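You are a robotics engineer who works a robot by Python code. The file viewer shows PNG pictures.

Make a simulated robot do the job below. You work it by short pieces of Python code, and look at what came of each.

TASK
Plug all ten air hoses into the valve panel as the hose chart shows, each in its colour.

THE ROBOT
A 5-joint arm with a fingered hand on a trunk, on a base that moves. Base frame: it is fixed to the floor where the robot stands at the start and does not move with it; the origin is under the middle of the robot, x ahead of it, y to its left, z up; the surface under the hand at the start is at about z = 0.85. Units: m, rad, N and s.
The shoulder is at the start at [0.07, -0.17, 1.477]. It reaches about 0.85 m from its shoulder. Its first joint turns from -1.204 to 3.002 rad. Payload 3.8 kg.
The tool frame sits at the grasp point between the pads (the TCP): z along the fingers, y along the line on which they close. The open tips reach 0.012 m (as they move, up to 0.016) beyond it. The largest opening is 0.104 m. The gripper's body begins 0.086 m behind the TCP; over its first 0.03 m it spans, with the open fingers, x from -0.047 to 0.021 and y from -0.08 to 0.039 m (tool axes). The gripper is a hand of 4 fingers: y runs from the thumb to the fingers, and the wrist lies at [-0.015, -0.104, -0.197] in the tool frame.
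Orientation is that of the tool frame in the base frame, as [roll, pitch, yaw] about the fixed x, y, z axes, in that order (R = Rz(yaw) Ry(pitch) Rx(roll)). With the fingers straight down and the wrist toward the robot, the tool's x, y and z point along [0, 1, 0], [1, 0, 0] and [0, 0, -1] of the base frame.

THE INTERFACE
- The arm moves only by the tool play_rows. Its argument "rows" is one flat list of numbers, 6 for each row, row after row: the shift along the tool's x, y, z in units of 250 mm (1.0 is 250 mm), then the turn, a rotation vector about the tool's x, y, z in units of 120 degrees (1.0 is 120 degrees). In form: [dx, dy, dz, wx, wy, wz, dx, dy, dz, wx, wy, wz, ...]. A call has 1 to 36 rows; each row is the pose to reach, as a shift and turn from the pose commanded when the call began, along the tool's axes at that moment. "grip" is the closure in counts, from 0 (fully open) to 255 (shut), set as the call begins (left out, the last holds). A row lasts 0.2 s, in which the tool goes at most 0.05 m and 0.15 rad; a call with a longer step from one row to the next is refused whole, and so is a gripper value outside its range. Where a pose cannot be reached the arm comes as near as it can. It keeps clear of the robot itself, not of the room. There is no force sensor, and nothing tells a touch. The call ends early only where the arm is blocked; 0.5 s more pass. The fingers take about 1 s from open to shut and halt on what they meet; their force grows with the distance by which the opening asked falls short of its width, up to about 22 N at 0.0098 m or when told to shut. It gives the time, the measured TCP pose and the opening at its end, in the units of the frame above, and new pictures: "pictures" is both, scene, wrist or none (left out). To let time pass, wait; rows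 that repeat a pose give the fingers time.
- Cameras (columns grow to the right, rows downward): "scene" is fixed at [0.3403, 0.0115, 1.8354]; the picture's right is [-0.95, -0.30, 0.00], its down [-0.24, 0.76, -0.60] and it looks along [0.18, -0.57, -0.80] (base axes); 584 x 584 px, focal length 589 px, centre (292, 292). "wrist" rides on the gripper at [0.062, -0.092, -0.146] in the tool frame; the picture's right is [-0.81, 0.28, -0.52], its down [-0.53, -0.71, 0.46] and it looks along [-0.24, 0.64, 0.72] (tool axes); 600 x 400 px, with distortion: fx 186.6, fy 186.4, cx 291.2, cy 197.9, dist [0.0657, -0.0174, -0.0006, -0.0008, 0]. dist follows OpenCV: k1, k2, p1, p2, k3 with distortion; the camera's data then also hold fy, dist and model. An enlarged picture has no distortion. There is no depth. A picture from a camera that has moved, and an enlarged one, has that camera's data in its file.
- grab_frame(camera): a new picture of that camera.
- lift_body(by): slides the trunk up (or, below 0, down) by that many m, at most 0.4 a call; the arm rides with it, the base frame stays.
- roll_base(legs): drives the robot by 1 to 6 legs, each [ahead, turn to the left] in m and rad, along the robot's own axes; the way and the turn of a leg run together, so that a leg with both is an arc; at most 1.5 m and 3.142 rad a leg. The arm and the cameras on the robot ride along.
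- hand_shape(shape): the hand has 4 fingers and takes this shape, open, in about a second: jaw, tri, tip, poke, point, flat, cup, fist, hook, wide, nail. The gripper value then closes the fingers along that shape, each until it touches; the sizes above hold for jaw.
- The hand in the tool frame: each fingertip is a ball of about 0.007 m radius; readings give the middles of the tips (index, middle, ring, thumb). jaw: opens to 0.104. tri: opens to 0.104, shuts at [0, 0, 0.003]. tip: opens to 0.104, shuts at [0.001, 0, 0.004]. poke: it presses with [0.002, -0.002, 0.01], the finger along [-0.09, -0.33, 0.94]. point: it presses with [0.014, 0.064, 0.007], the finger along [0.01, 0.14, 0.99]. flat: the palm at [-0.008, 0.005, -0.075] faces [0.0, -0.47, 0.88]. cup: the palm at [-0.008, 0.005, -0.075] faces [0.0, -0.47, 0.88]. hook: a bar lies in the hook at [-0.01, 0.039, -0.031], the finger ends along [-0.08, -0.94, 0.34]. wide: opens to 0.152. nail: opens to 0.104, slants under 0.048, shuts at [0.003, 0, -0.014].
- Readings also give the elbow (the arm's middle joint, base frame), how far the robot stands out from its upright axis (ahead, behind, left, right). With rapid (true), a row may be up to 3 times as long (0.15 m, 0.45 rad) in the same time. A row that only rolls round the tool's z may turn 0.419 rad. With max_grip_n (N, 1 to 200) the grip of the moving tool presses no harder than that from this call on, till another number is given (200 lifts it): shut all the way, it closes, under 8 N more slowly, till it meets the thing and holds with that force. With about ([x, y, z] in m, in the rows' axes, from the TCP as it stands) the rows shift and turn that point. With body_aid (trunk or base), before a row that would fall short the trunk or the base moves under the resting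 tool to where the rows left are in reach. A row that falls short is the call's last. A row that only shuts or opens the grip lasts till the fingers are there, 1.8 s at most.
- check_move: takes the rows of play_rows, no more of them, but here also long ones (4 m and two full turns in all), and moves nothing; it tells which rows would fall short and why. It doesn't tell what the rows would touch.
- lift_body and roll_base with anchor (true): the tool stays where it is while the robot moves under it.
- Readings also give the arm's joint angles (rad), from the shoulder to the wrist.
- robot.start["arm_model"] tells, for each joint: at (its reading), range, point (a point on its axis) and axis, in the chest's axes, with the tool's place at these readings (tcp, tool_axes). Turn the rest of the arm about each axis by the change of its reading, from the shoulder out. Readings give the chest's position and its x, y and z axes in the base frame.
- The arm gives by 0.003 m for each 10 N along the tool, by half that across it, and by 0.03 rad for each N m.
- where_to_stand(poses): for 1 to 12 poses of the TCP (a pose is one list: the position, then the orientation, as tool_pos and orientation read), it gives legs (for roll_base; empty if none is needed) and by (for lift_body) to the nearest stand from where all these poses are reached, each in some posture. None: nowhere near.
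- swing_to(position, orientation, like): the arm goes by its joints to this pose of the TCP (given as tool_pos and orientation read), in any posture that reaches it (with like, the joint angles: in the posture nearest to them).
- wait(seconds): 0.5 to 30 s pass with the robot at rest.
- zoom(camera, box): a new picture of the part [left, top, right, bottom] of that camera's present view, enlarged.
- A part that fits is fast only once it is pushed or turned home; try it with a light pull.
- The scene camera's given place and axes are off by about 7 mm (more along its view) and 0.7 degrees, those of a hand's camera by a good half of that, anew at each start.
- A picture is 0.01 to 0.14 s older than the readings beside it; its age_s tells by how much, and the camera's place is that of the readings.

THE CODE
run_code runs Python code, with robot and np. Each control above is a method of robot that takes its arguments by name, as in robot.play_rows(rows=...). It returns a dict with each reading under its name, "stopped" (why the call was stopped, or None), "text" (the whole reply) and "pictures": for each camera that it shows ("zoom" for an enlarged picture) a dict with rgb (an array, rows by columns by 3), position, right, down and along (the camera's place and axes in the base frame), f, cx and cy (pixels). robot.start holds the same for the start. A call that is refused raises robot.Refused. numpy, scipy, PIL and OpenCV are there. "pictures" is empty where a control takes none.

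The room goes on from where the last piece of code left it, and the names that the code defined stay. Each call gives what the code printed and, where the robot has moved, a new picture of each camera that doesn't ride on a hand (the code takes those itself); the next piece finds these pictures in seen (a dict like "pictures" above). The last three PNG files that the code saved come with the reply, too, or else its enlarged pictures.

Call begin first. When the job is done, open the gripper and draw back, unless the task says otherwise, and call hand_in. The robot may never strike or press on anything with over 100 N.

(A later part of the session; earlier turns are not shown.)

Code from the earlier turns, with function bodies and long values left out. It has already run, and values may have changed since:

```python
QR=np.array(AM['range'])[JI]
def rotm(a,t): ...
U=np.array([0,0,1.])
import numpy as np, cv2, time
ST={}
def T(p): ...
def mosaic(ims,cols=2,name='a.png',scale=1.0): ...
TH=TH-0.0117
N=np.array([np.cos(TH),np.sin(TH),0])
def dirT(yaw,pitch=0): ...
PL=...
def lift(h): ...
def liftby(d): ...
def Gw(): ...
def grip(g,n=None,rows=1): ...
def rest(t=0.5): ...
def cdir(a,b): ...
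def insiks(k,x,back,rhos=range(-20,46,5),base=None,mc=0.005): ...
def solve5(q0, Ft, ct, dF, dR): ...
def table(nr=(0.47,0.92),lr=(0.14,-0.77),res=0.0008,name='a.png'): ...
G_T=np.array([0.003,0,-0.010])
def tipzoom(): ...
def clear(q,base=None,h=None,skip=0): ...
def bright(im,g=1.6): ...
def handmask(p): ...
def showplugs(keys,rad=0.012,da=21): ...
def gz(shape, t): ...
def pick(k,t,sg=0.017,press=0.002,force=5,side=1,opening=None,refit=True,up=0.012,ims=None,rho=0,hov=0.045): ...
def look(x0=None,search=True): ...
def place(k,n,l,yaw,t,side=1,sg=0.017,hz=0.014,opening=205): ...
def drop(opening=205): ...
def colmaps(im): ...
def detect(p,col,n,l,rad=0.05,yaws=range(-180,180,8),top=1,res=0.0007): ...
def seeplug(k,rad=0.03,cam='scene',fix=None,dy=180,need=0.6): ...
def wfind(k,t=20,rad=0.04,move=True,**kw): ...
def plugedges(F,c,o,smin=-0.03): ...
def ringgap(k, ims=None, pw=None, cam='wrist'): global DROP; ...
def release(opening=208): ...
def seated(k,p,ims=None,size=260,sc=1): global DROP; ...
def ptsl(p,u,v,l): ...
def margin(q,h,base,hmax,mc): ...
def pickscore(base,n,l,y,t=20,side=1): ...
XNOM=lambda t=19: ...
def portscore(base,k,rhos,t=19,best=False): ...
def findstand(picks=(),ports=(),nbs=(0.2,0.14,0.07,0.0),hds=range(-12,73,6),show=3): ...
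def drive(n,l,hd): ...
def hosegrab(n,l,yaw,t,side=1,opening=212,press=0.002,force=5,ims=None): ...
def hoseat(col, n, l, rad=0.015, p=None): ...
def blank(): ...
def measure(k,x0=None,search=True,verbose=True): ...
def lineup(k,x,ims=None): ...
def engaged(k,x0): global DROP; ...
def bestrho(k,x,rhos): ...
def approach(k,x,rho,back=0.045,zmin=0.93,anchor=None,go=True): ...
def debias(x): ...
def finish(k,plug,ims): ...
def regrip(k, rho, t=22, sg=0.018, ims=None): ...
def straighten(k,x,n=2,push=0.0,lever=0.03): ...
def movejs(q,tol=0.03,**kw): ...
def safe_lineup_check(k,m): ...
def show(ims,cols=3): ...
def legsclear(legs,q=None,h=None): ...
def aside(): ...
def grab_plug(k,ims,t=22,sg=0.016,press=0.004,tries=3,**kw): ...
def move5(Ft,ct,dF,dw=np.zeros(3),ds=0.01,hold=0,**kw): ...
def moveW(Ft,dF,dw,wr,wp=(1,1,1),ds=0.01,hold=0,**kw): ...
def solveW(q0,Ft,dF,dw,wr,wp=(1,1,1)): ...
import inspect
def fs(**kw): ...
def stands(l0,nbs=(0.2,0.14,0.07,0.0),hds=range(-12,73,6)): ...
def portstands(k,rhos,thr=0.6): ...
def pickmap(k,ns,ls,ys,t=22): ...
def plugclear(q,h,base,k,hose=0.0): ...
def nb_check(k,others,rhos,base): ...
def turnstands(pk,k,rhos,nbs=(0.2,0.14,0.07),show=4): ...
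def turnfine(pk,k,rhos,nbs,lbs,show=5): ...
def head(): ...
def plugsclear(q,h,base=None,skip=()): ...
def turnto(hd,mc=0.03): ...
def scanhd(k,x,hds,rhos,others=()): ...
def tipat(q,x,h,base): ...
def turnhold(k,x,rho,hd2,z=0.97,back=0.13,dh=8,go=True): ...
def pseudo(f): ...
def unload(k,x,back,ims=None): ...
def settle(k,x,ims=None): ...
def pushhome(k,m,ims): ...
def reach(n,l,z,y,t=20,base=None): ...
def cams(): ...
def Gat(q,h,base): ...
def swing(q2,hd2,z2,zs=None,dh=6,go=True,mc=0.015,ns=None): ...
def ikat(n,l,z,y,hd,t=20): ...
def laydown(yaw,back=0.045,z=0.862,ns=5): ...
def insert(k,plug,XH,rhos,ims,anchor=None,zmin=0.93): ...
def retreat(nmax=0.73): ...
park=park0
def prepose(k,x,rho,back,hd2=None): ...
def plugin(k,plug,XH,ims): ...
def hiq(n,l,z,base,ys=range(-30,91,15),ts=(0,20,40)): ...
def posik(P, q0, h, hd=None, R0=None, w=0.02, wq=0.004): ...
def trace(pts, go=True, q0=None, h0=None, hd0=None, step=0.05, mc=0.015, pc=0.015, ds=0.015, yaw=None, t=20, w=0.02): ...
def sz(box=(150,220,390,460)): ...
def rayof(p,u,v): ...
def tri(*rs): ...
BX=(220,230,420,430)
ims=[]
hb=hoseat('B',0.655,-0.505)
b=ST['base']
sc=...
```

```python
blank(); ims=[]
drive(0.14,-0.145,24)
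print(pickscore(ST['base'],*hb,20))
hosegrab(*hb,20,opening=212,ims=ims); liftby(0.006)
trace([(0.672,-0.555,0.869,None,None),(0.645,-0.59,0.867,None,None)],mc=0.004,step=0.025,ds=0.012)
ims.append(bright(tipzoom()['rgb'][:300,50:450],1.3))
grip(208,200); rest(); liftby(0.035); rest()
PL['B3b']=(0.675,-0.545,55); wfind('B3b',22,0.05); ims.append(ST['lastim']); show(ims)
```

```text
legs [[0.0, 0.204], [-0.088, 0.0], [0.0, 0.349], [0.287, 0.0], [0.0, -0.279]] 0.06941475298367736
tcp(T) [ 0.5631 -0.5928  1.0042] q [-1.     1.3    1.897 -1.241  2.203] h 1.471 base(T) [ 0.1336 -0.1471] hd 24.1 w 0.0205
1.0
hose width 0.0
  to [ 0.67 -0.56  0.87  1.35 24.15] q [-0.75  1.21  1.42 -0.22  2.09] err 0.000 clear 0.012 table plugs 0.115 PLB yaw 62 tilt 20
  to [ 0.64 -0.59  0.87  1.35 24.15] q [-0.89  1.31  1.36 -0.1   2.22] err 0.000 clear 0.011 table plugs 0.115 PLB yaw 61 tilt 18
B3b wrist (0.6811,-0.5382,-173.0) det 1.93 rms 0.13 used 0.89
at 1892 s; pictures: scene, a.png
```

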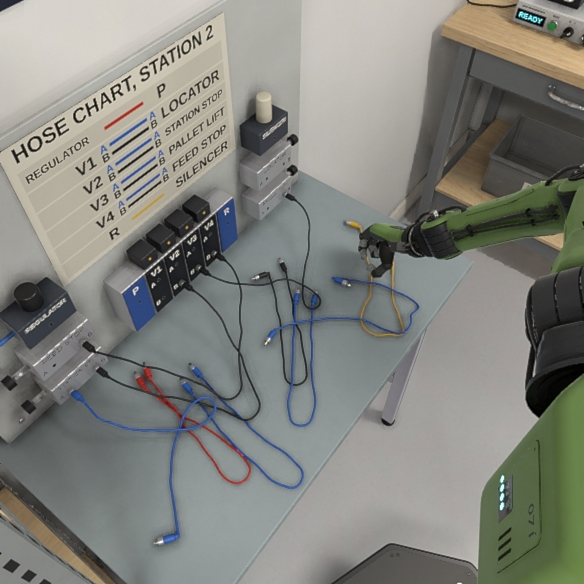

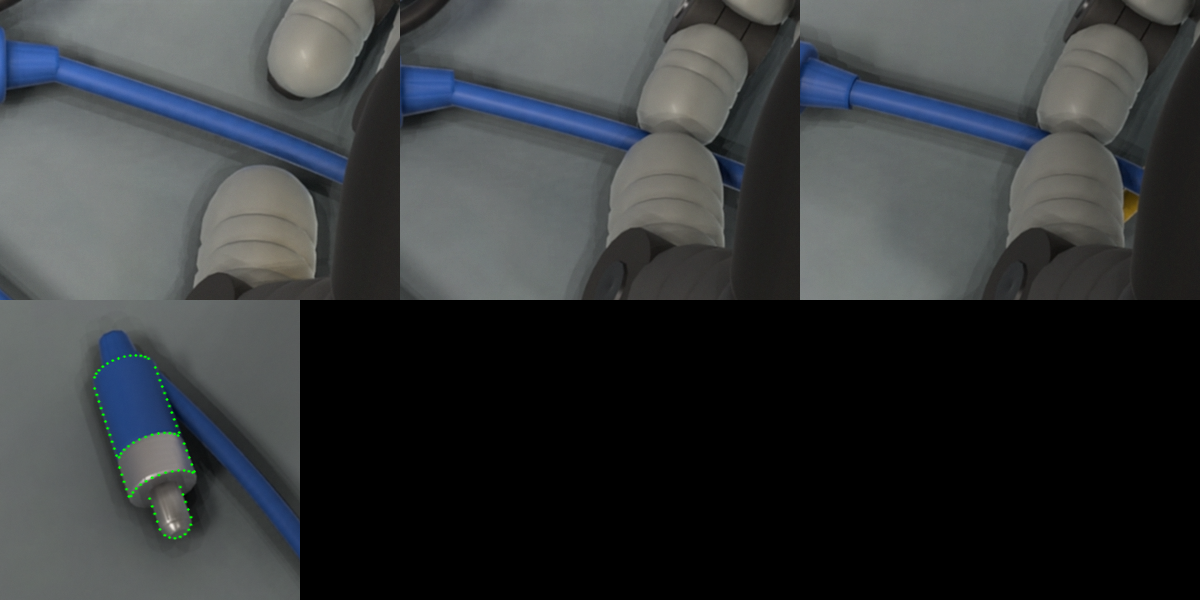

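```python
blank()
park(); turnto(5); seeplug('B3a',0.04)
findstand(picks=[(*PL['B3a'][:3],22)],ports=[('V3A',(-5,0,5,10))],show=6)
o=turnfine((*PL['B3a'][:3],22),'V3A',(-5,0,5,10),(0.2,0.14,0.07),np.arange(-0.24,0.24,0.06),8)
table()
```

```text
tcp(T) [ 0.3943 -0.7093  1.0034] q [-1.004  1.306  1.899 -1.248  2.203] h 1.469 base(T) [ 0.134 -0.148] hd 5.0 w 0.0188
B3a scene (0.7099,-0.3455,97.9) det 2.07 rms 0.13 used 0.85
current -1.00 of 131 [(0.81, 0.14, -0.079, 30), (0.8, 0.07, -0.159, 42), (0.74, 0.14, -0.119, 42), (0.43, 0.14, 0.041, 18), (0.29, 0.2, 0.041, 12), (-0.03, 0.2, 0.081, 12)]
(np.float64(0.709909666324678), np.float64(-0.34548542516732916), np.float64(97.902739958498), 22) V3A [(0.9, 0.2, -0.06, 30, 30), (0.9, 0.2, 0.0, 30, 30), (0.9, 0.2, 0.06, 24, 24), (0.9, 0.2, 0.12, 21, 21), (0.9, 0.2, 0.18, 15, 15), (0.9, 0.14, -0.18, 39, 39), (0.9, 0.14, -0.12, 42, 42), (0.9, 0.14, -0.06, 36, 36)]
at 1898 s; pictures: scene, a.png
```

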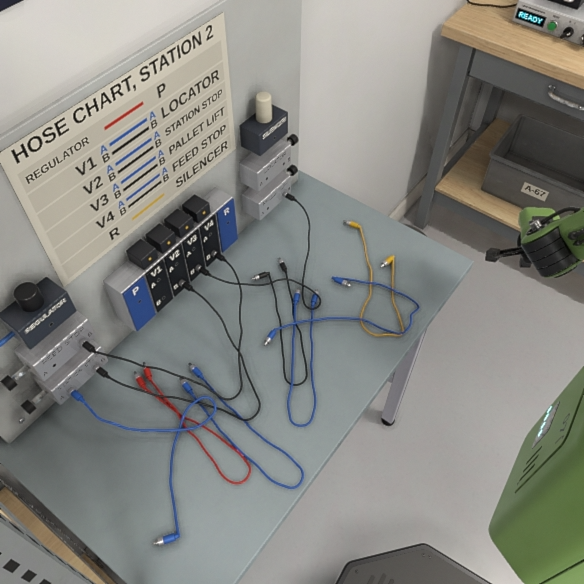

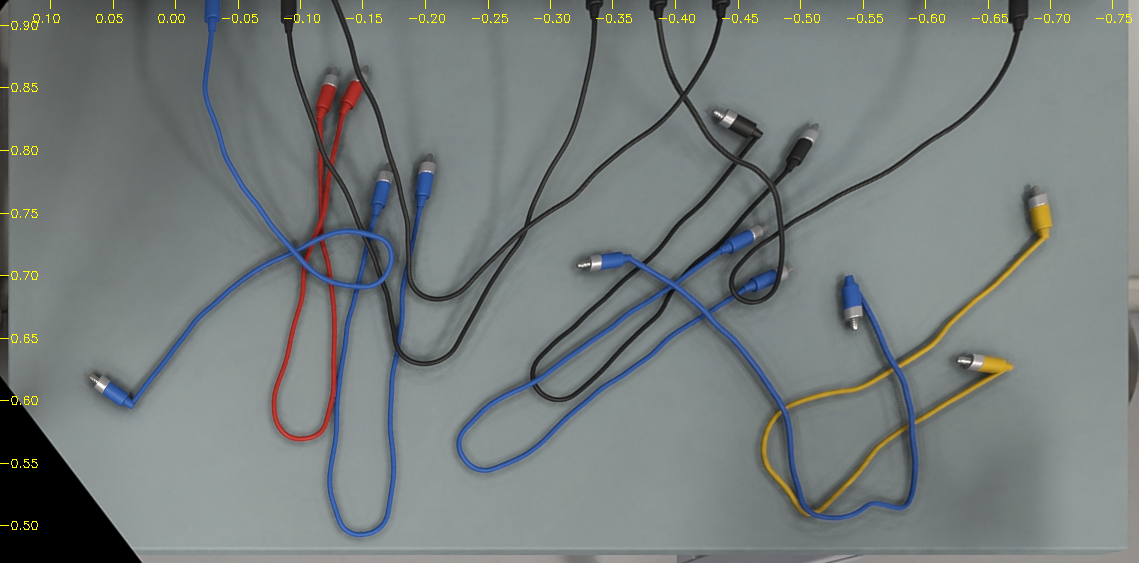

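```python
blank()
b=ST['base']
print([(hd,round(float(pickscore((b[0],b[1],TH+np.radians(hd)),*PL['B3a'][:3],22)),2)) for hd in range(18,60,3)])
scanhd('V3A',XNOM(21),range(27,50,3),(-5,0,5,10))
```

```text
[(18, 0.66), (21, 1.0), (24, 1.0), (27, -1.0), (30, -1.0), (33, 1.0), (36, 1.0), (39, 1.0), (42, 1.0), (45, 0.94), (48, 0.55), (51, 0.18), (54, -0.16), (57, -0.45)]
30 10 [ 0.55  0.65  1.34 -1.78  1.93] 1.316 m 0.39 ('sol', 0.027) []
33 10 [ 0.43  0.62  1.12 -1.49  2.05] 1.428 m 0.86 ('sol', 0.027) []
36 5 [ 0.38  0.7   1.23 -1.62  2.06] 1.392 m 0.95 ('sol', 0.027) []
39 0 [ 0.33  0.78  1.31 -1.71  2.08] 1.364 m 0.63 ('sol', 0.027) []
39 5 [ 0.33  0.69  1.06 -1.43  2.14] 1.457 m 0.39 ('sol', 0.027) []
42 -5 [ 0.28  0.85  1.35 -1.78  2.1 ] 1.346 m 0.42 ('sol', 0.026) []
42 0 [ 0.26  0.76  1.14 -1.53  2.18] 1.433 m 0.79 ('sol', 0.027) []
45 -5 [ 0.2   0.82  1.19 -1.6   2.21] 1.415 m 1.00 ('sol', 0.026) []
48 -5 [ 0.16  0.8   1.04 -1.46  2.27] 1.462 m 0.29 ('sol', 0.026) []
at 1898 s; pictures: a.png
```

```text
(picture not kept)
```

```python
blank(); ims=[]
turnto(36)
XH=grab_plug('B3a',ims,opening=208,off=-0.002); show(ims)
scanhd('V3A',XH,[head()],(0,2,5,7,10))
```

```text
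tcp(T) [ 0.6481 -0.4887  1.0037] q [-1.005  1.307  1.901 -1.25   2.204] h 1.469 base(T) [ 0.1334 -0.1487] hd 36.8 w 0.0188
pick B3a [-0.83  1.31  1.56 -0.02  1.93] 1.317 ('table', 0.007) ('table', 0.052)
  refit [ 0.3 -0.2] 0.3 rms 0.09 used 0.78
  err [  0.9   0.2 -20.9] [-0.1 -0.1  0.4] loc 9
  err [  0.1  -0.2 -20.9] [0.3 0.2 0.5] loc 10
  down [-0.9 -1.5 -3.2] [[0.0028, 0.0174, -0.0146], [0.0031, -0.0171, -0.0166]]
  width 0.0085 0.0047
  F [15.8 -2.7 -4.1] pitch 29.8 side 1.0 grip at -14.5 off y -0.9 out -0.4 rms 0.17 used 0.73 sd [0.2 0.5 0.8 0.9 0.7]
  poor grip, again
B3a wrist (0.7107,-0.3477,98.4) det 2.08 rms 0.09 used 0.81
pick B3a [-0.83  1.31  1.55 -0.    1.93] 1.317 ('table', 0.007) ('table', 0.052)
  refit [-0.1  0. ] -0.1 rms 0.11 used 0.81
  err [  1.9   1.2 -21.8] [ 0.1  0.  -0.3] loc 10
  err [  1.    0.1 -21.8] [-0.2  0.5  0.7] loc 10
  err [  0.3  -0.1 -22.5] [0.  0.2 1.2] loc 10
  down [-0.7 -0.6 -4.5] [[0.003, 0.0166, -0.0143], [0.0031, -0.0175, -0.0149]]
  width 0.0065 0.0059
  F [17.2 -4.  -2.6] pitch 28.6 side 2.0 grip at -16.5 off y -2.6 out 0.6 rms 0.17 used 0.76 sd [0.2 0.5 0.9 1.  0.7]
  F [18.  -1.9 -2.4] pitch 26.1 side 6.3 grip at -17.1 off y -1.8 out 1.1 rms 0.17 used 0.78 sd [0.2 0.6 0.9 1.  0.7]
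  poor grip, again
B3a wrist (0.7115,-0.3471,94.8) det 2.08 rms 0.09 used 0.79
pick B3a [-0.82  1.29  1.57 -0.07  1.95] 1.32 ('table', 0.007) ('table', 0.052)
  refit [-0.2  0. ] 0.1 rms 0.06 used 0.78
  err [  3.   -0.6 -20.5] [0.4 0.2 0. ] loc 9
  err [ -0.1   0.1 -21.5] [-0.7  0.   1. ] loc 9
  down [-0.4 -1.1 -3.2] [[0.0038, 0.0169, -0.0147], [0.0017, -0.017, -0.0152]]
  width 0.0078 0.0058
  F [16.  -2.2 -4.8] pitch 30.7 side 0.5 grip at -14.4 off y -0.4 out -1.3 rms 0.16 used 0.66 sd [0.3 0.5 0.8 1.3 1. ]
  F [16.9 -2.6 -5.2] pitch 22.4 side -1.9 grip at -15.0 off y -0.1 out 0.1 rms 0.12 used 0.73 sd [0.2 0.4 0.7 1.  0.8]
36.73911696844834 2 [ 0.42  0.78  1.4  -1.83  2.05] 1.314 m 0.23 ('sol', 0.029) []
36.73911696844834 5 [ 0.36  0.71  1.23 -1.61  2.12] 1.395 m 0.95 ('sol', 0.029) []
36.73911696844834 7 [ 0.36  0.68  1.12 -1.49  2.15] 1.435 m 0.75 ('sol', 0.029) []
at 1952 s; pictures: scene, a.png
```

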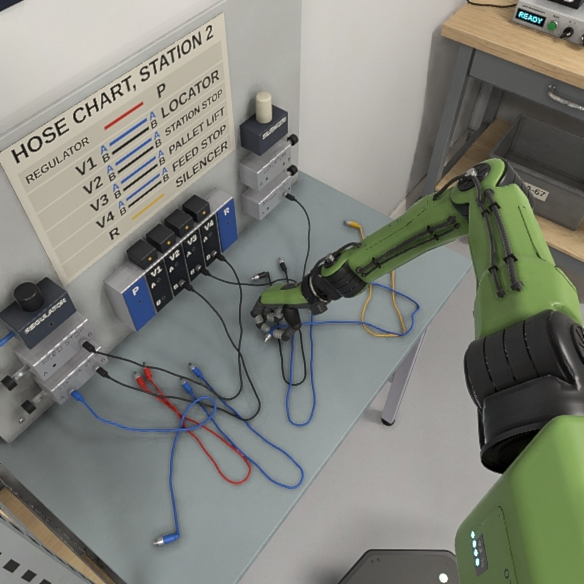

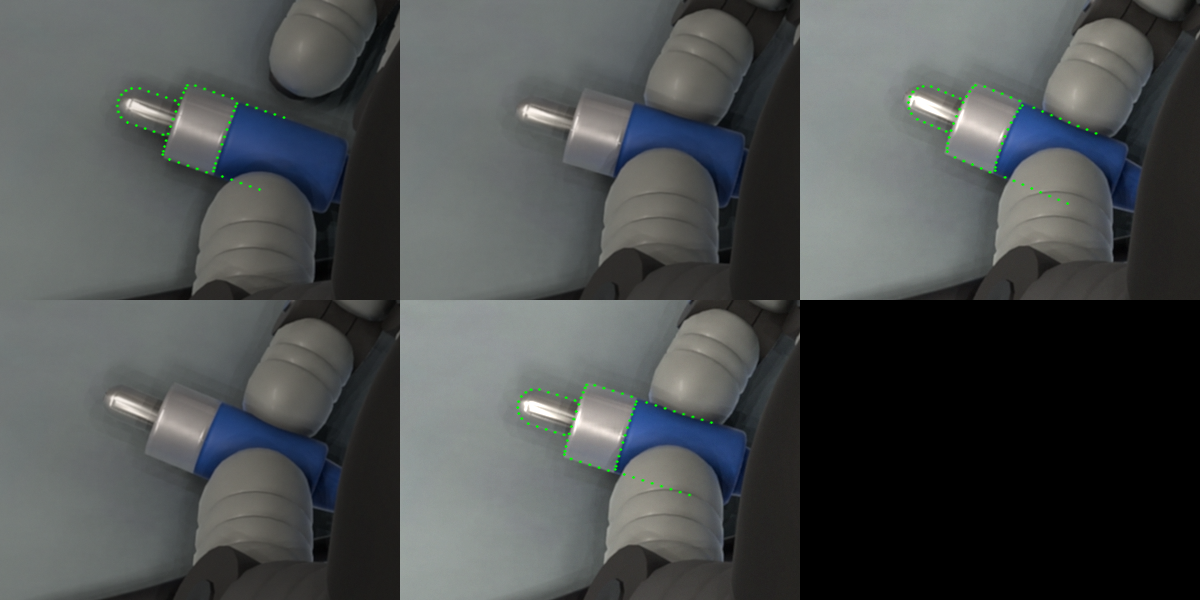

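```python
blank(); ims=[]
def toport(k,x,rho,hd2=None,back=0.105,zs=None,z0=0.94,go=True,pc=0.003,mc=0.012):
    b=ST['base']; hd1=head(); hd2=hd1 if hd2 is None else hd2; B=(b[0],b[1],TH+np.radians(hd2)); ct=cdir(*x[3:5])
    r_,q,h2=max(insiks(k,x,0.0,rhos=[rho],base=B,mc=0.003),key=lambda s:margin(s[1],s[2],B,1.48,0.003)); qs=[]
    for s in range(int(round(back/0.015))):
        try: q=solve5(q,x[:3],ct,rotm(U,np.radians(hd1-hd2))@(-0.015*N),np.eye(3))
        except AssertionError: break
        if s>2 and (min((q-QR[:,0]).min(),(QR[:,1]-q).min())<0.08 or min(clear(q,B,h2,4).values())<mc+0.002): break
        qs.append(q)
    qf,qb=qs[2],qs[-1]; zf=Gat(qf,h2,B)[2]; print('toport',k,'h %.3f'%h2,'back %.3f'%(0.015*len(qs)),qf.round(2))
    if go and Gw()[2]<z0: liftby(min(z0-Gw()[2],1.483-ST['cp'][2]))
    swing(qb,hd2,zf,zs=zs,go=go,mc=mc,pc=0.008 if len(qs)>4 else pc)
    if not go: return
    lift(h2); movejs(qf,ds=0.015,da=0.06); rest()
toport('V3A',XH,5,zs=0.98)
try: plugin('V3A','B3a',XH,ims)
finally: show(ims)
```

```text
toport V3A h 1.395 back 0.105 [ 0.2   0.73  1.46 -1.74  2.2 ]
  hd 37 h 1.455 clear 0.082 plugs 0.068 V4B G [ 0.71 -0.35  0.99] .. [ 0.75 -0.35  1.  ]
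  hd 37 h 1.447 clear 0.062 plugs 0.054 V4B G [ 0.75 -0.35  1.  ] .. [ 0.78 -0.36  1.  ]
  hd 37 h 1.439 clear 0.053 plugs 0.051 V4B G [ 0.78 -0.36  1.  ] .. [ 0.79 -0.37  1.  ]
  hd 37 h 1.431 clear 0.052 plugs 0.048 V4B G [ 0.79 -0.37  1.  ] .. [ 0.8  -0.38  1.  ]
  hd 37 h 1.423 clear 0.052 plugs 0.048 V4B G [ 0.8  -0.38  1.  ] .. [ 0.8  -0.38  1.  ]
  hd 37 h 1.415 clear 0.058 plugs 0.049 V4B G [ 0.8  -0.38  1.  ] .. [ 0.8  -0.37  1.  ]
  hd 37 h 1.407 clear 0.071 plugs 0.052 V4B G [ 0.8  -0.37  1.  ] .. [ 0.78 -0.36  1.  ]
  hd 37 h 1.395 clear 0.090 plugs 0.061 V4B G [ 0.78 -0.36  1.  ] .. [ 0.77 -0.34  1.  ]
tcp(T) [ 0.7681 -0.3401  0.9859] q [ 0.024  0.749  1.712 -1.876  2.299] h 1.393 base(T) [ 0.1325 -0.1483] hd 36.7 w 0.0036
 tip [-35.7  -1.7  -0.1] yaw -1.7 pit 3.1 | t 19.3 s -0.3 at -16.1 y 0.9 out 1.0 rms 0.10 u 0.85 w 3.6 | loc 21
 tip [-16.1   0.2  -1. ] yaw -0.3 pit -0.1 | t 19.4 s 0.1 at -15.7 y 1.0 out 1.7 rms 0.08 u 0.87 w 3.9 | loc 18
 tip [-8.1 -0.6 -0.7] yaw -0.1 pit 0.3 | t 19.3 s -0.0 at -15.7 y 0.9 out 1.5 rms 0.09 u 0.88 w 3.9 | loc 17
 tip [-5.  -0.8 -1. ] yaw -0.4 pit -0.4 | t 19.7 s 0.2 at -15.6 y 0.9 out 1.6 rms 0.09 u 0.85 w 3.9 | loc 15
 tip [-3.9 -0.2 -0.5] yaw -0.4 pit -0.4 | t 19.7 s 0.2 at -15.7 y 0.9 out 1.7 rms 0.08 u 0.85 w 3.9 | loc 11
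 clearance when home ('sol', 0.022)
 F [-6.3 -0.   0.9] yaw -1.1 pit -3.0 G [-20.4   1.2   2.7] | t 22.0 at -14.2 out 1.0 rms 0.08 u 0.80 w 3.7 | loc 4
 F [-4.2 -0.3  0.4] yaw 1.3 pit -1.7 G [-17.4   0.4   1.8] | t 21.0 at -13.3 out 0.9 rms 0.11 u 0.74 w 3.7 | loc 2
 F [ 0.7  0.2 -1.1] yaw 0.3 pit -0.7 G [-12.4   1.1   0.1] | t 19.6 at -13.1 out 1.0 rms 0.09 u 0.73 w 3.8 | loc 0
   (np.float64(-0.68), 26.0, array([0.8, 0.3]))
 cmd 18.0 slip 0.6
   unload (np.float64(-0.68), 25.1, array([0.8, 0.3]))
   unload (np.float64(0.18), 26.8, array([-0.2,  0.3]))
   unloaded (np.float64(0.27), 27.4, array([-0.6,  0.4]))
V3A seated: gap -0.21 off [0.  0.1] ang [-0.7 -0.6] rms 0.15 used 0.91 loc 19
at 1991 s; pictures: scene, a.png
```

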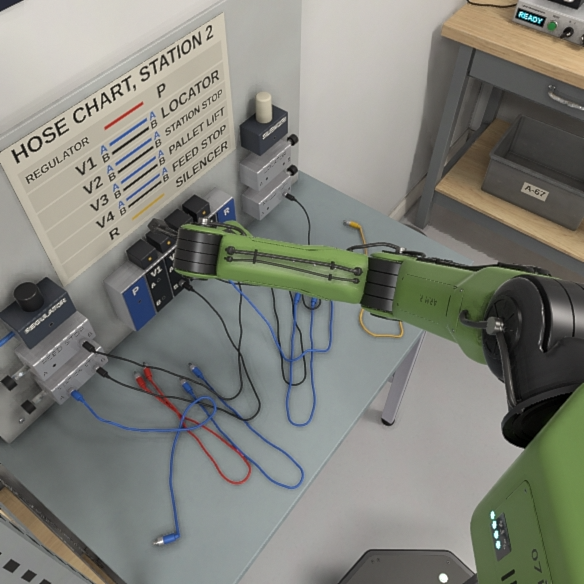

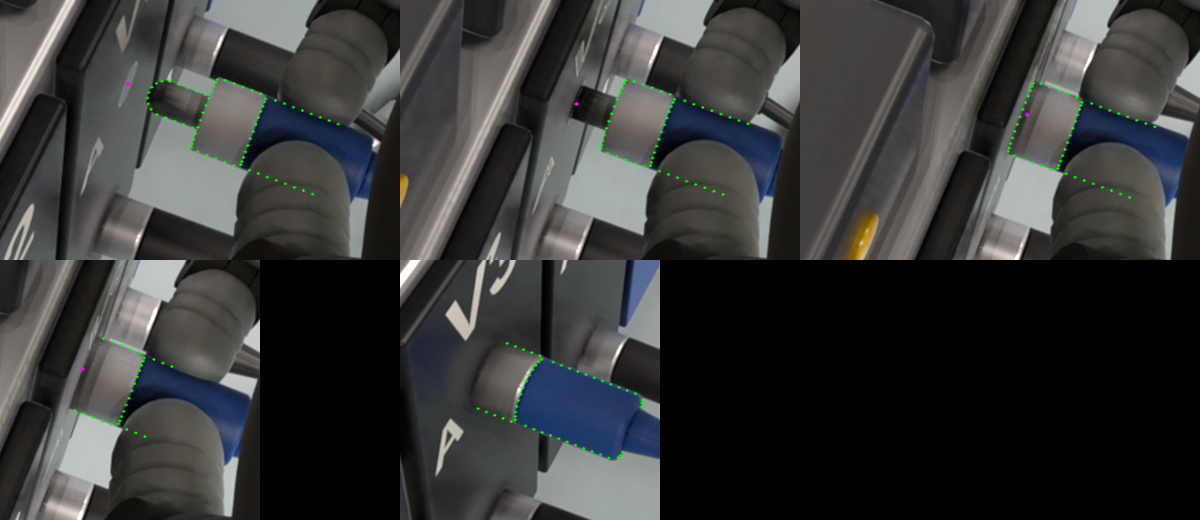

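```python
blank()
def leave(dl=0.0):
    g=T(Gw()); trace([(0.73,g[1]+dl,g[2]+0.025,min(1.48,ST['cp'][2]+0.025),None)],mc=0.008,pc=-0.005,ds=0.02,w=0.01); park()
leave(); turnto(5); table()
```

```text
to [ 0.73 -0.34  1.04  1.42 36.74] q [-0.17  0.83  1.96 -1.89  2.34] err 0.000 clear 0.051 isl plugs 0.024 V3A yaw 8 tilt 25
tcp(T) [ 0.3834 -0.711   1.0051] q [-0.998  1.297  1.902 -1.253  2.199] h 1.471 base(T) [ 0.1335 -0.1492] hd 4.0 w 0.0196
at 2002 s; pictures: scene, a.png
```

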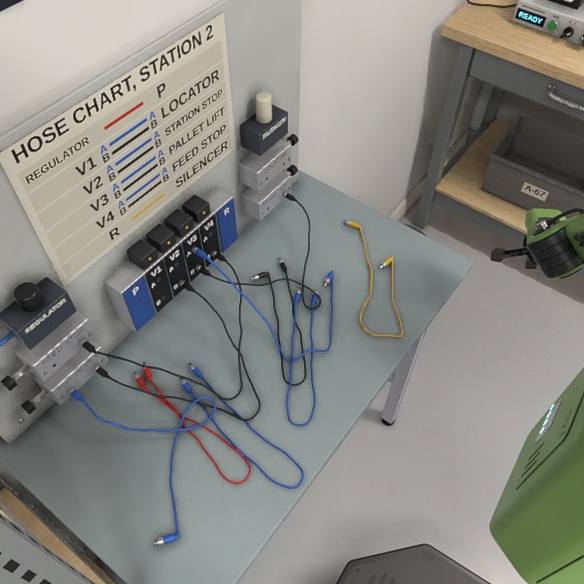

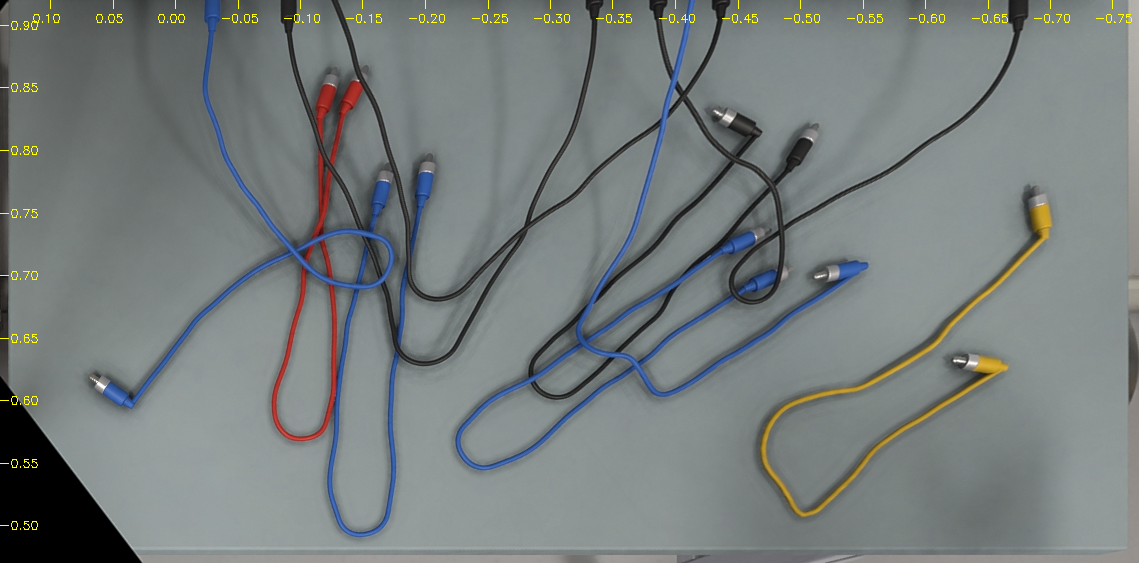

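```python
blank()
hb=hoseat('B',0.633,-0.437); print(hb)
b=ST['base']
for y,t in ((-40,20),(-30,20),(-25,20),(115,28),(125,28)):
    print(y,[(hd,round(float(min(pickscore((b[0],b[1],TH+np.radians(hd)),hb[0],hb[1],y,t),pickscore((b[0],b[1],TH+np.radians(hd)),hb[0]-0.06,hb[1]-0.02,y,t))),2)) for hd in range(6,66,6)])
```

```text
(np.float64(0.6315494450292043), np.float64(-0.4379040659790156), -58.066560039145834)
-40 [(6, -1.0), (12, -1.0), (18, -1.0), (24, -1.0), (30, -0.09), (36, -1.0), (42, -1.0), (48, -1.0), (54, -1.0), (60, -1.0)]
-30 [(6, -1.0), (12, -1.0), (18, -1.0), (24, -1.0), (30, 0.19), (36, -0.65), (42, -1.0), (48, -1.0), (54, -1.0), (60, -1.0)]
-25 [(6, -1.0), (12, -1.0), (18, -1.0), (24, -1.0), (30, 0.24), (36, -0.33), (42, -1.0), (48, -1.0), (54, -1.0), (60, -1.0)]
115 [(6, -0.2), (12, 0.79), (18, -1.0), (24, -1.0), (30, 0.62), (36, 0.66), (42, 0.74), (48, 0.48), (54, 0.26), (60, -1.0)]
125 [(6, -0.85), (12, 0.61), (18, -1.0), (24, -1.0), (30, 0.45), (36, 0.45), (42, 0.49), (48, 0.58), (54, 0.71), (60, 0.29)]
at 2002 s; pictures: a.png
```

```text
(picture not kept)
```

```python
blank(); ims=[]
turnto(40); print([(y,round(float(pickscore(ST['base'],hb[0],hb[1],y,28)),2)) for y in (110,115,120)])
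hosegrab(hb[0],hb[1],117,28,opening=212,ims=ims); liftby(0.003)
trace([(0.575,-0.455,0.866,None,None)],mc=0.002,step=0.02,ds=0.01,yaw=105,t=26,w=0.04)
BX=(270,230,430,390); ims.append(sz(BX))
grip(208,200); rest(); liftby(0.035); rest(); ims.append(sz(BX)); mosaic(ims[2:])
```

```text
tcp(T) [ 0.6671 -0.4545  1.004 ] q [-0.997  1.295  1.902 -1.253  2.199] h 1.469 base(T) [ 0.1327 -0.1487] hd 40.4 w 0.0196
[(110, 0.94), (115, 0.83), (120, 0.73)]
hose width 0.0
  to [ 0.57 -0.46  0.87  1.36 40.39] q [-0.99  1.09  1.05  0.87  1.7 ] err 0.002 clear 0.007 table plugs 0.150 V4B yaw 111 tilt 36
at 2025 s; pictures: scene, a.png
```

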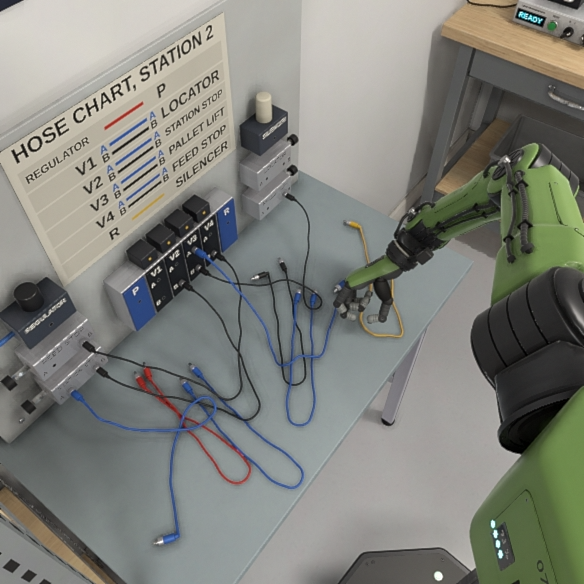

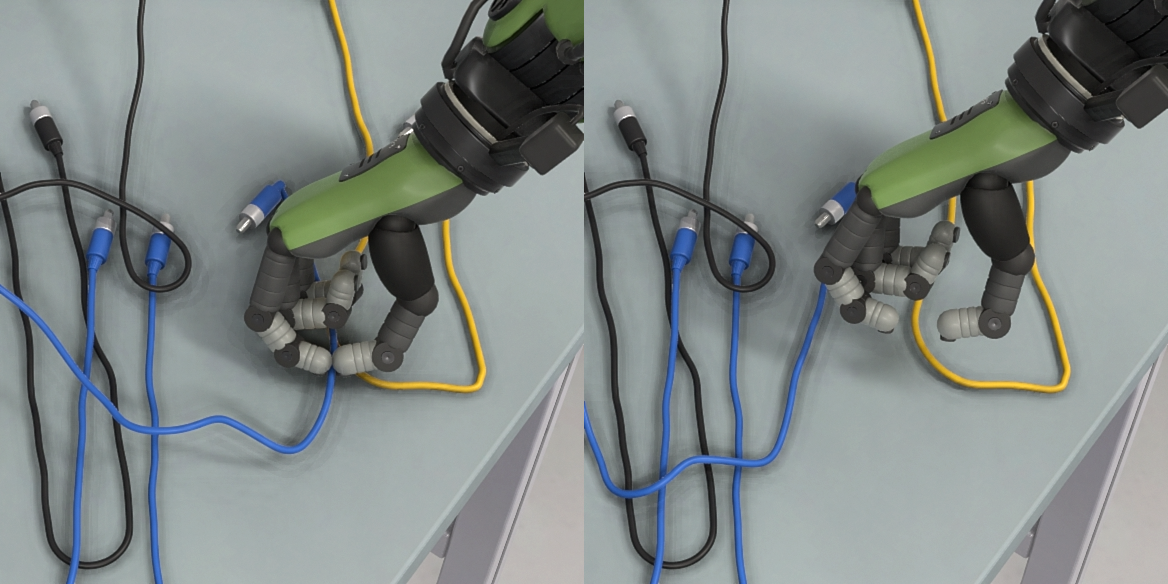

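```python
blank()
park(); turnto(5); PL['B3b']=(0.675,-0.53,88); seeplug('B3b',0.04); table((0.47,0.85),(-0.2,-0.77),0.0005)
```

```text
tcp(T) [ 0.3743 -0.7163  1.005 ] q [-1.016  1.314  1.901 -1.246  2.22 ] h 1.469 base(T) [ 0.134  -0.1483] hd 3.2 w 0.0198
B3b scene (0.6708,-0.5335,84.6) det 1.92 rms 0.16 used 0.79
at 2033 s; pictures: scene, a.png
```

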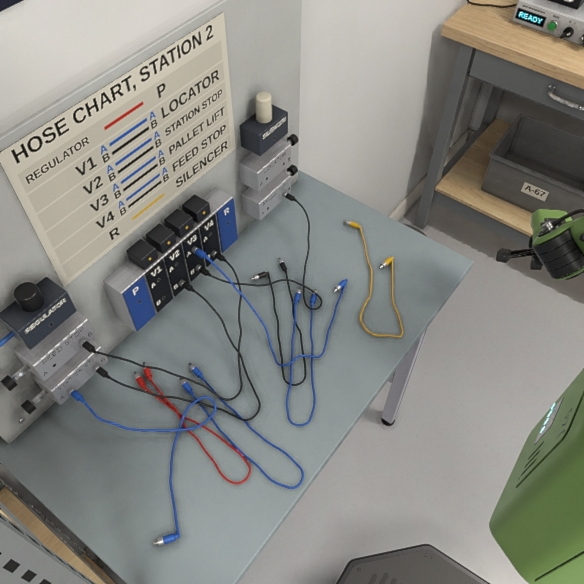

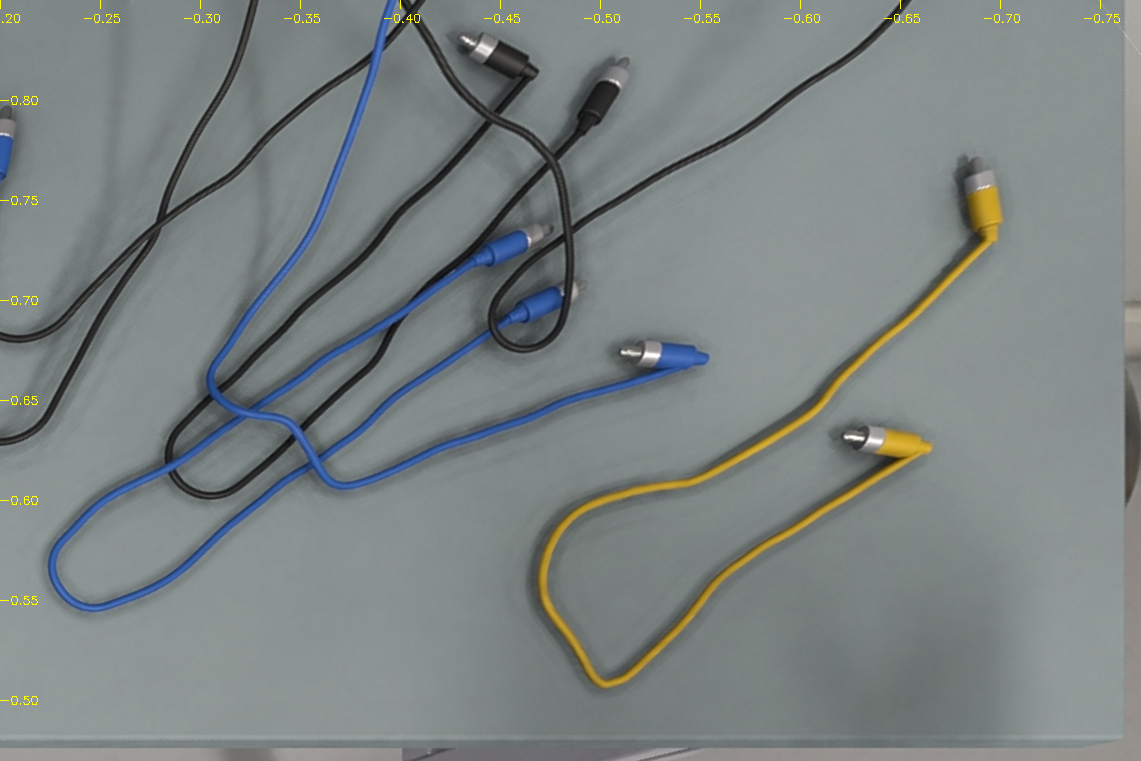

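```python
blank(); ims=[]
hb=hoseat('B',0.647,-0.482); print(hb)
turnto(40); y=hb[2]+180; print(y,pickscore(ST['base'],hb[0],hb[1],y,28))
hosegrab(hb[0],hb[1],y,28,opening=212,ims=ims); grip(255,10)
h0=ST['cp'][2]; BX=(270,210,430,370)
trace([(hb[0]+0.01,hb[1],0.925,h0+0.06,None),(hb[0]+0.05,hb[1]-0.005,0.925,h0+0.06,None)],mc=0.002,step=0.025,ds=0.01)
mosaic([sz(BX),cams()[1]])
```

```text
(np.float64(0.6485955733505947), np.float64(-0.4813600283666025), -68.14467602683028)
tcp(T) [ 0.6673 -0.4605  1.0038] q [-1.016  1.314  1.901 -1.246  2.22 ] h 1.469 base(T) [ 0.1338 -0.1487] hd 40.1 w 0.0198
111.85532397316972 0.916291853060262
hose width 0.0
  to [ 0.66 -0.48  0.92  1.41 40.05] q [-0.87  1.15  0.92  0.82  1.69] err 0.000 clear 0.026 table plugs 0.139 V4B yaw 112 tilt 27
  to [ 0.7  -0.49  0.92  1.41 40.05] q [-0.79  1.15  0.9   0.71  1.69] err 0.000 clear 0.069 table plugs 0.113 PLB yaw 109 tilt 23
at 2063 s; pictures: scene, a.png
```

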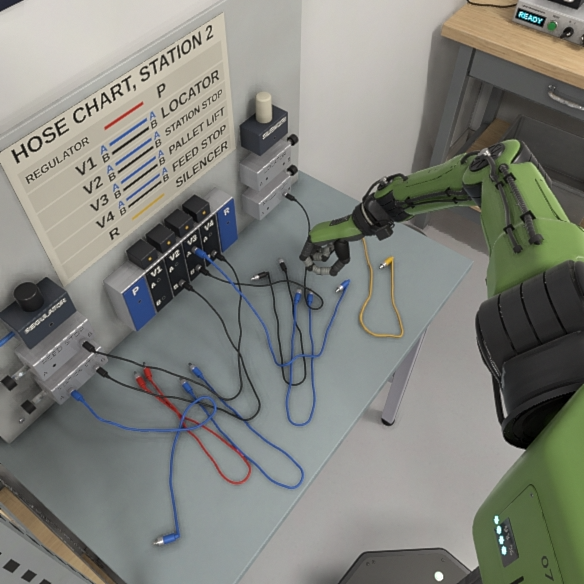

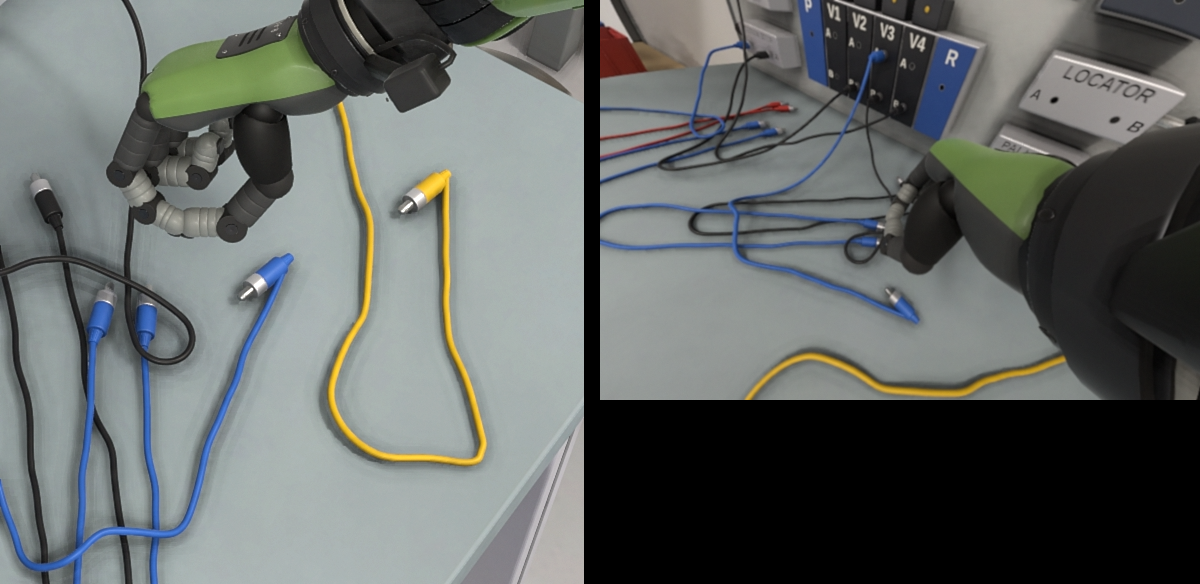

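```python
blank()
show(ims,name='b.png') if 'name' in inspect.signature(show).parameters else show(ims)
grip(212,200); park(); turnto(5); table((0.47,0.85),(-0.2,-0.77),0.0005,name='c.png')
```

```text
tcp(T) [ 0.401  -0.7043  1.0033] q [-0.981  1.278  1.892 -1.25   2.175] h 1.471 base(T) [ 0.1333 -0.149 ] hd 5.9 w 0.0179
at 2073 s; pictures: scene, a.png, c.png
```

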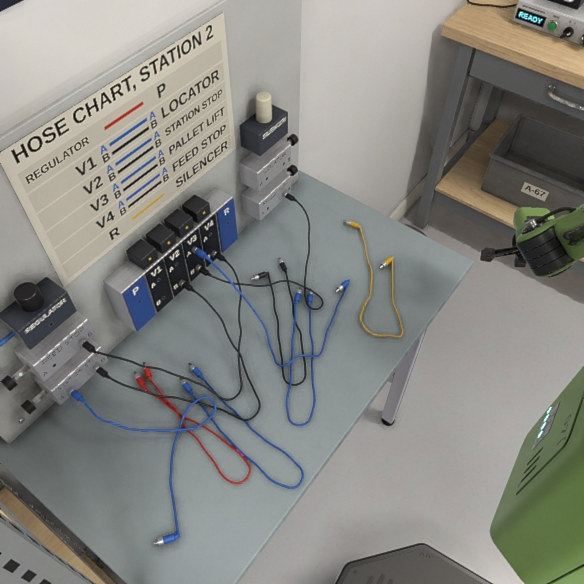

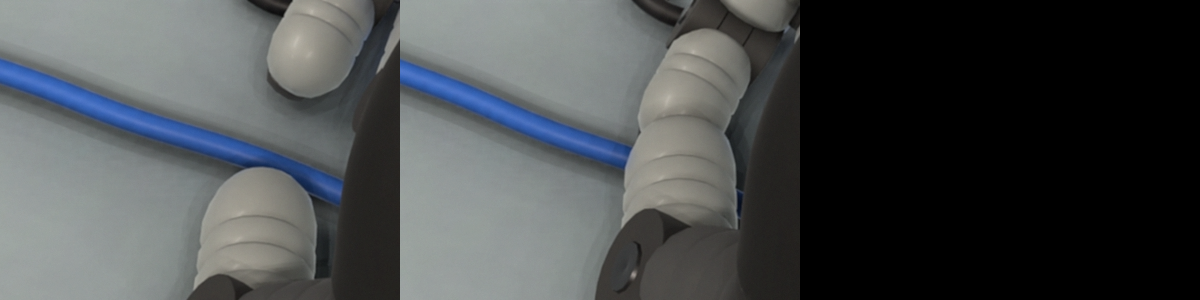

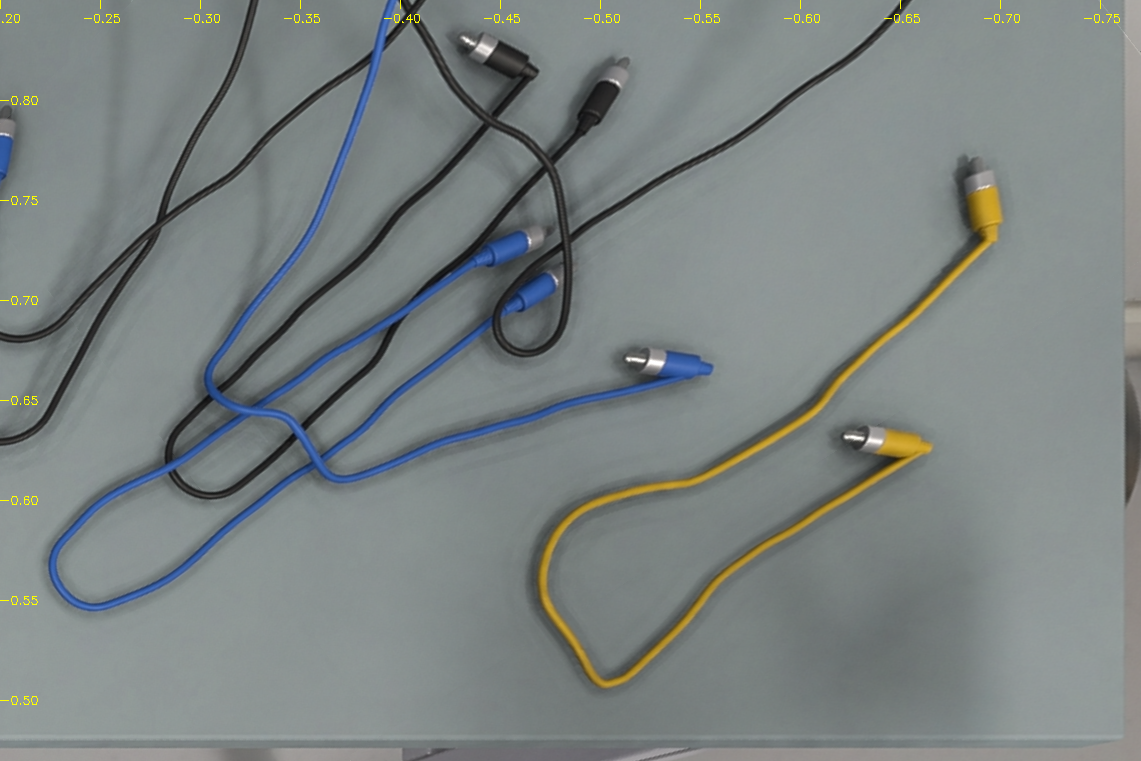

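```python
blank(); ims=[]
hb=hoseat('B',0.632,-0.436); print(hb)
turnto(40); y=hb[2]+180; print(y,pickscore(ST['base'],hb[0],hb[1],y,28))
hosegrab(hb[0],hb[1],y,28,opening=212,ims=ims); grip(255,10)
h0=ST['cp'][2]; BX=(270,210,430,370)
trace([(hb[0],hb[1]-0.01,0.95,h0+0.085,None),(hb[0]+0.04,hb[1]-0.025,0.95,h0+0.085,None)],mc=0.002,step=0.025,ds=0.01)
mosaic([sz(BX),cams()[1]])
```

```text
(np.float64(0.6331239628826427), np.float64(-0.4356995501241086), -75.0340154573087)
tcp(T) [ 0.6654 -0.4609  1.003 ] q [-0.979  1.276  1.892 -1.248  2.173] h 1.471 base(T) [ 0.1329 -0.1485] hd 39.8 w 0.0179
104.9659845426913 0.9477423013536342
hose width 0.0
  to [ 0.63 -0.45  0.95  1.47 39.76] q [-0.85  1.04  1.08  0.6   1.67] err 0.000 clear 0.027 table plugs 0.143 V4B yaw 105 tilt 28
  to [ 0.67 -0.46  0.95  1.47 39.76] q [-0.75  1.03  0.99  0.56  1.65] err 0.000 clear 0.094 table plugs 0.125 V4B yaw 103 tilt 25
at 2098 s; pictures: scene, a.png
```

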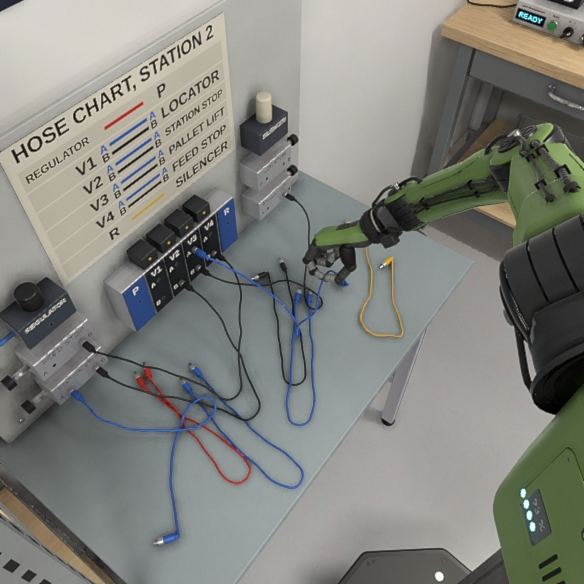

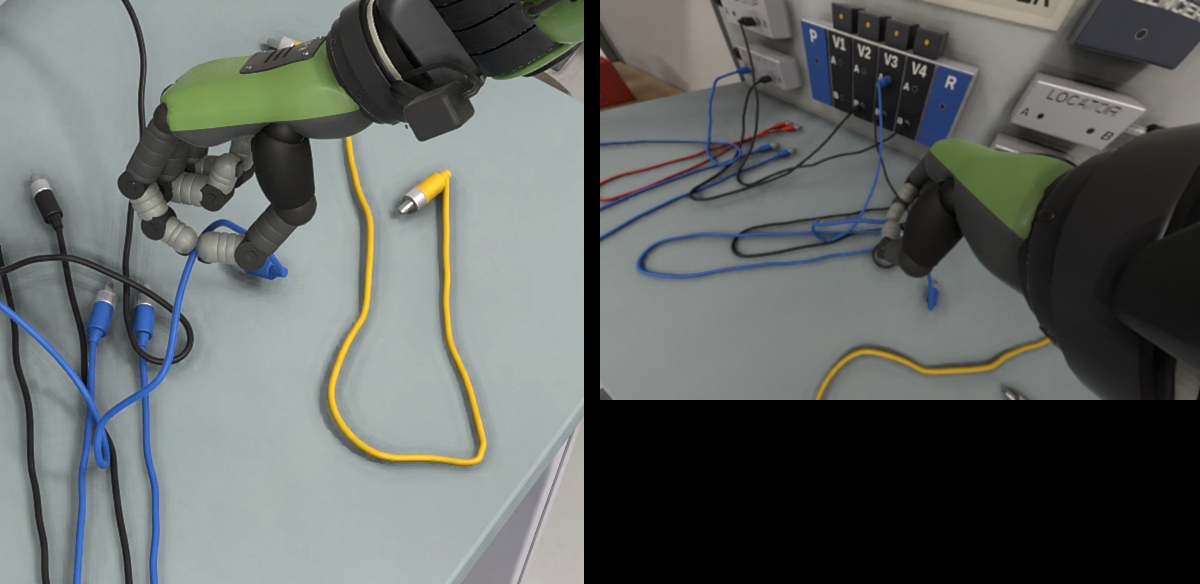

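```python
blank(); ims=[]
trace([(0.645,-0.447,0.925,h0+0.06,None),(0.622,-0.43,0.868,h0+0.005,None)],mc=0.002,step=0.02,ds=0.01)
grip(208,200); rest(); liftby(0.04); rest(); park(); turnto(5)
PL['B3b']=(0.685,-0.545,10); seeplug('B3b',0.05); table((0.47,0.85),(-0.2,-0.77),0.0005)
```

```text
to [ 0.64 -0.45  0.92  1.45 39.76] q [-0.82  1.04  1.07  0.58  1.66] err 0.000 clear 0.069 table plugs 0.124 V4B yaw 105 tilt 27
  to [ 0.62 -0.43  0.87  1.39 39.76] q [-0.87  1.04  1.15  0.57  1.66] err 0.000 clear 0.012 table plugs 0.136 V4B yaw 106 tilt 29
tcp(T) [ 0.3952 -0.7053  1.0057] q [-1.     1.299  1.899 -1.248  2.201] h 1.472 base(T) [ 0.1348 -0.1484] hd 5.2 w 0.0193
B3b scene (0.6813,-0.5381,1.6) det 2.09 rms 0.13 used 0.84
at 2121 s; pictures: scene, a.png
```

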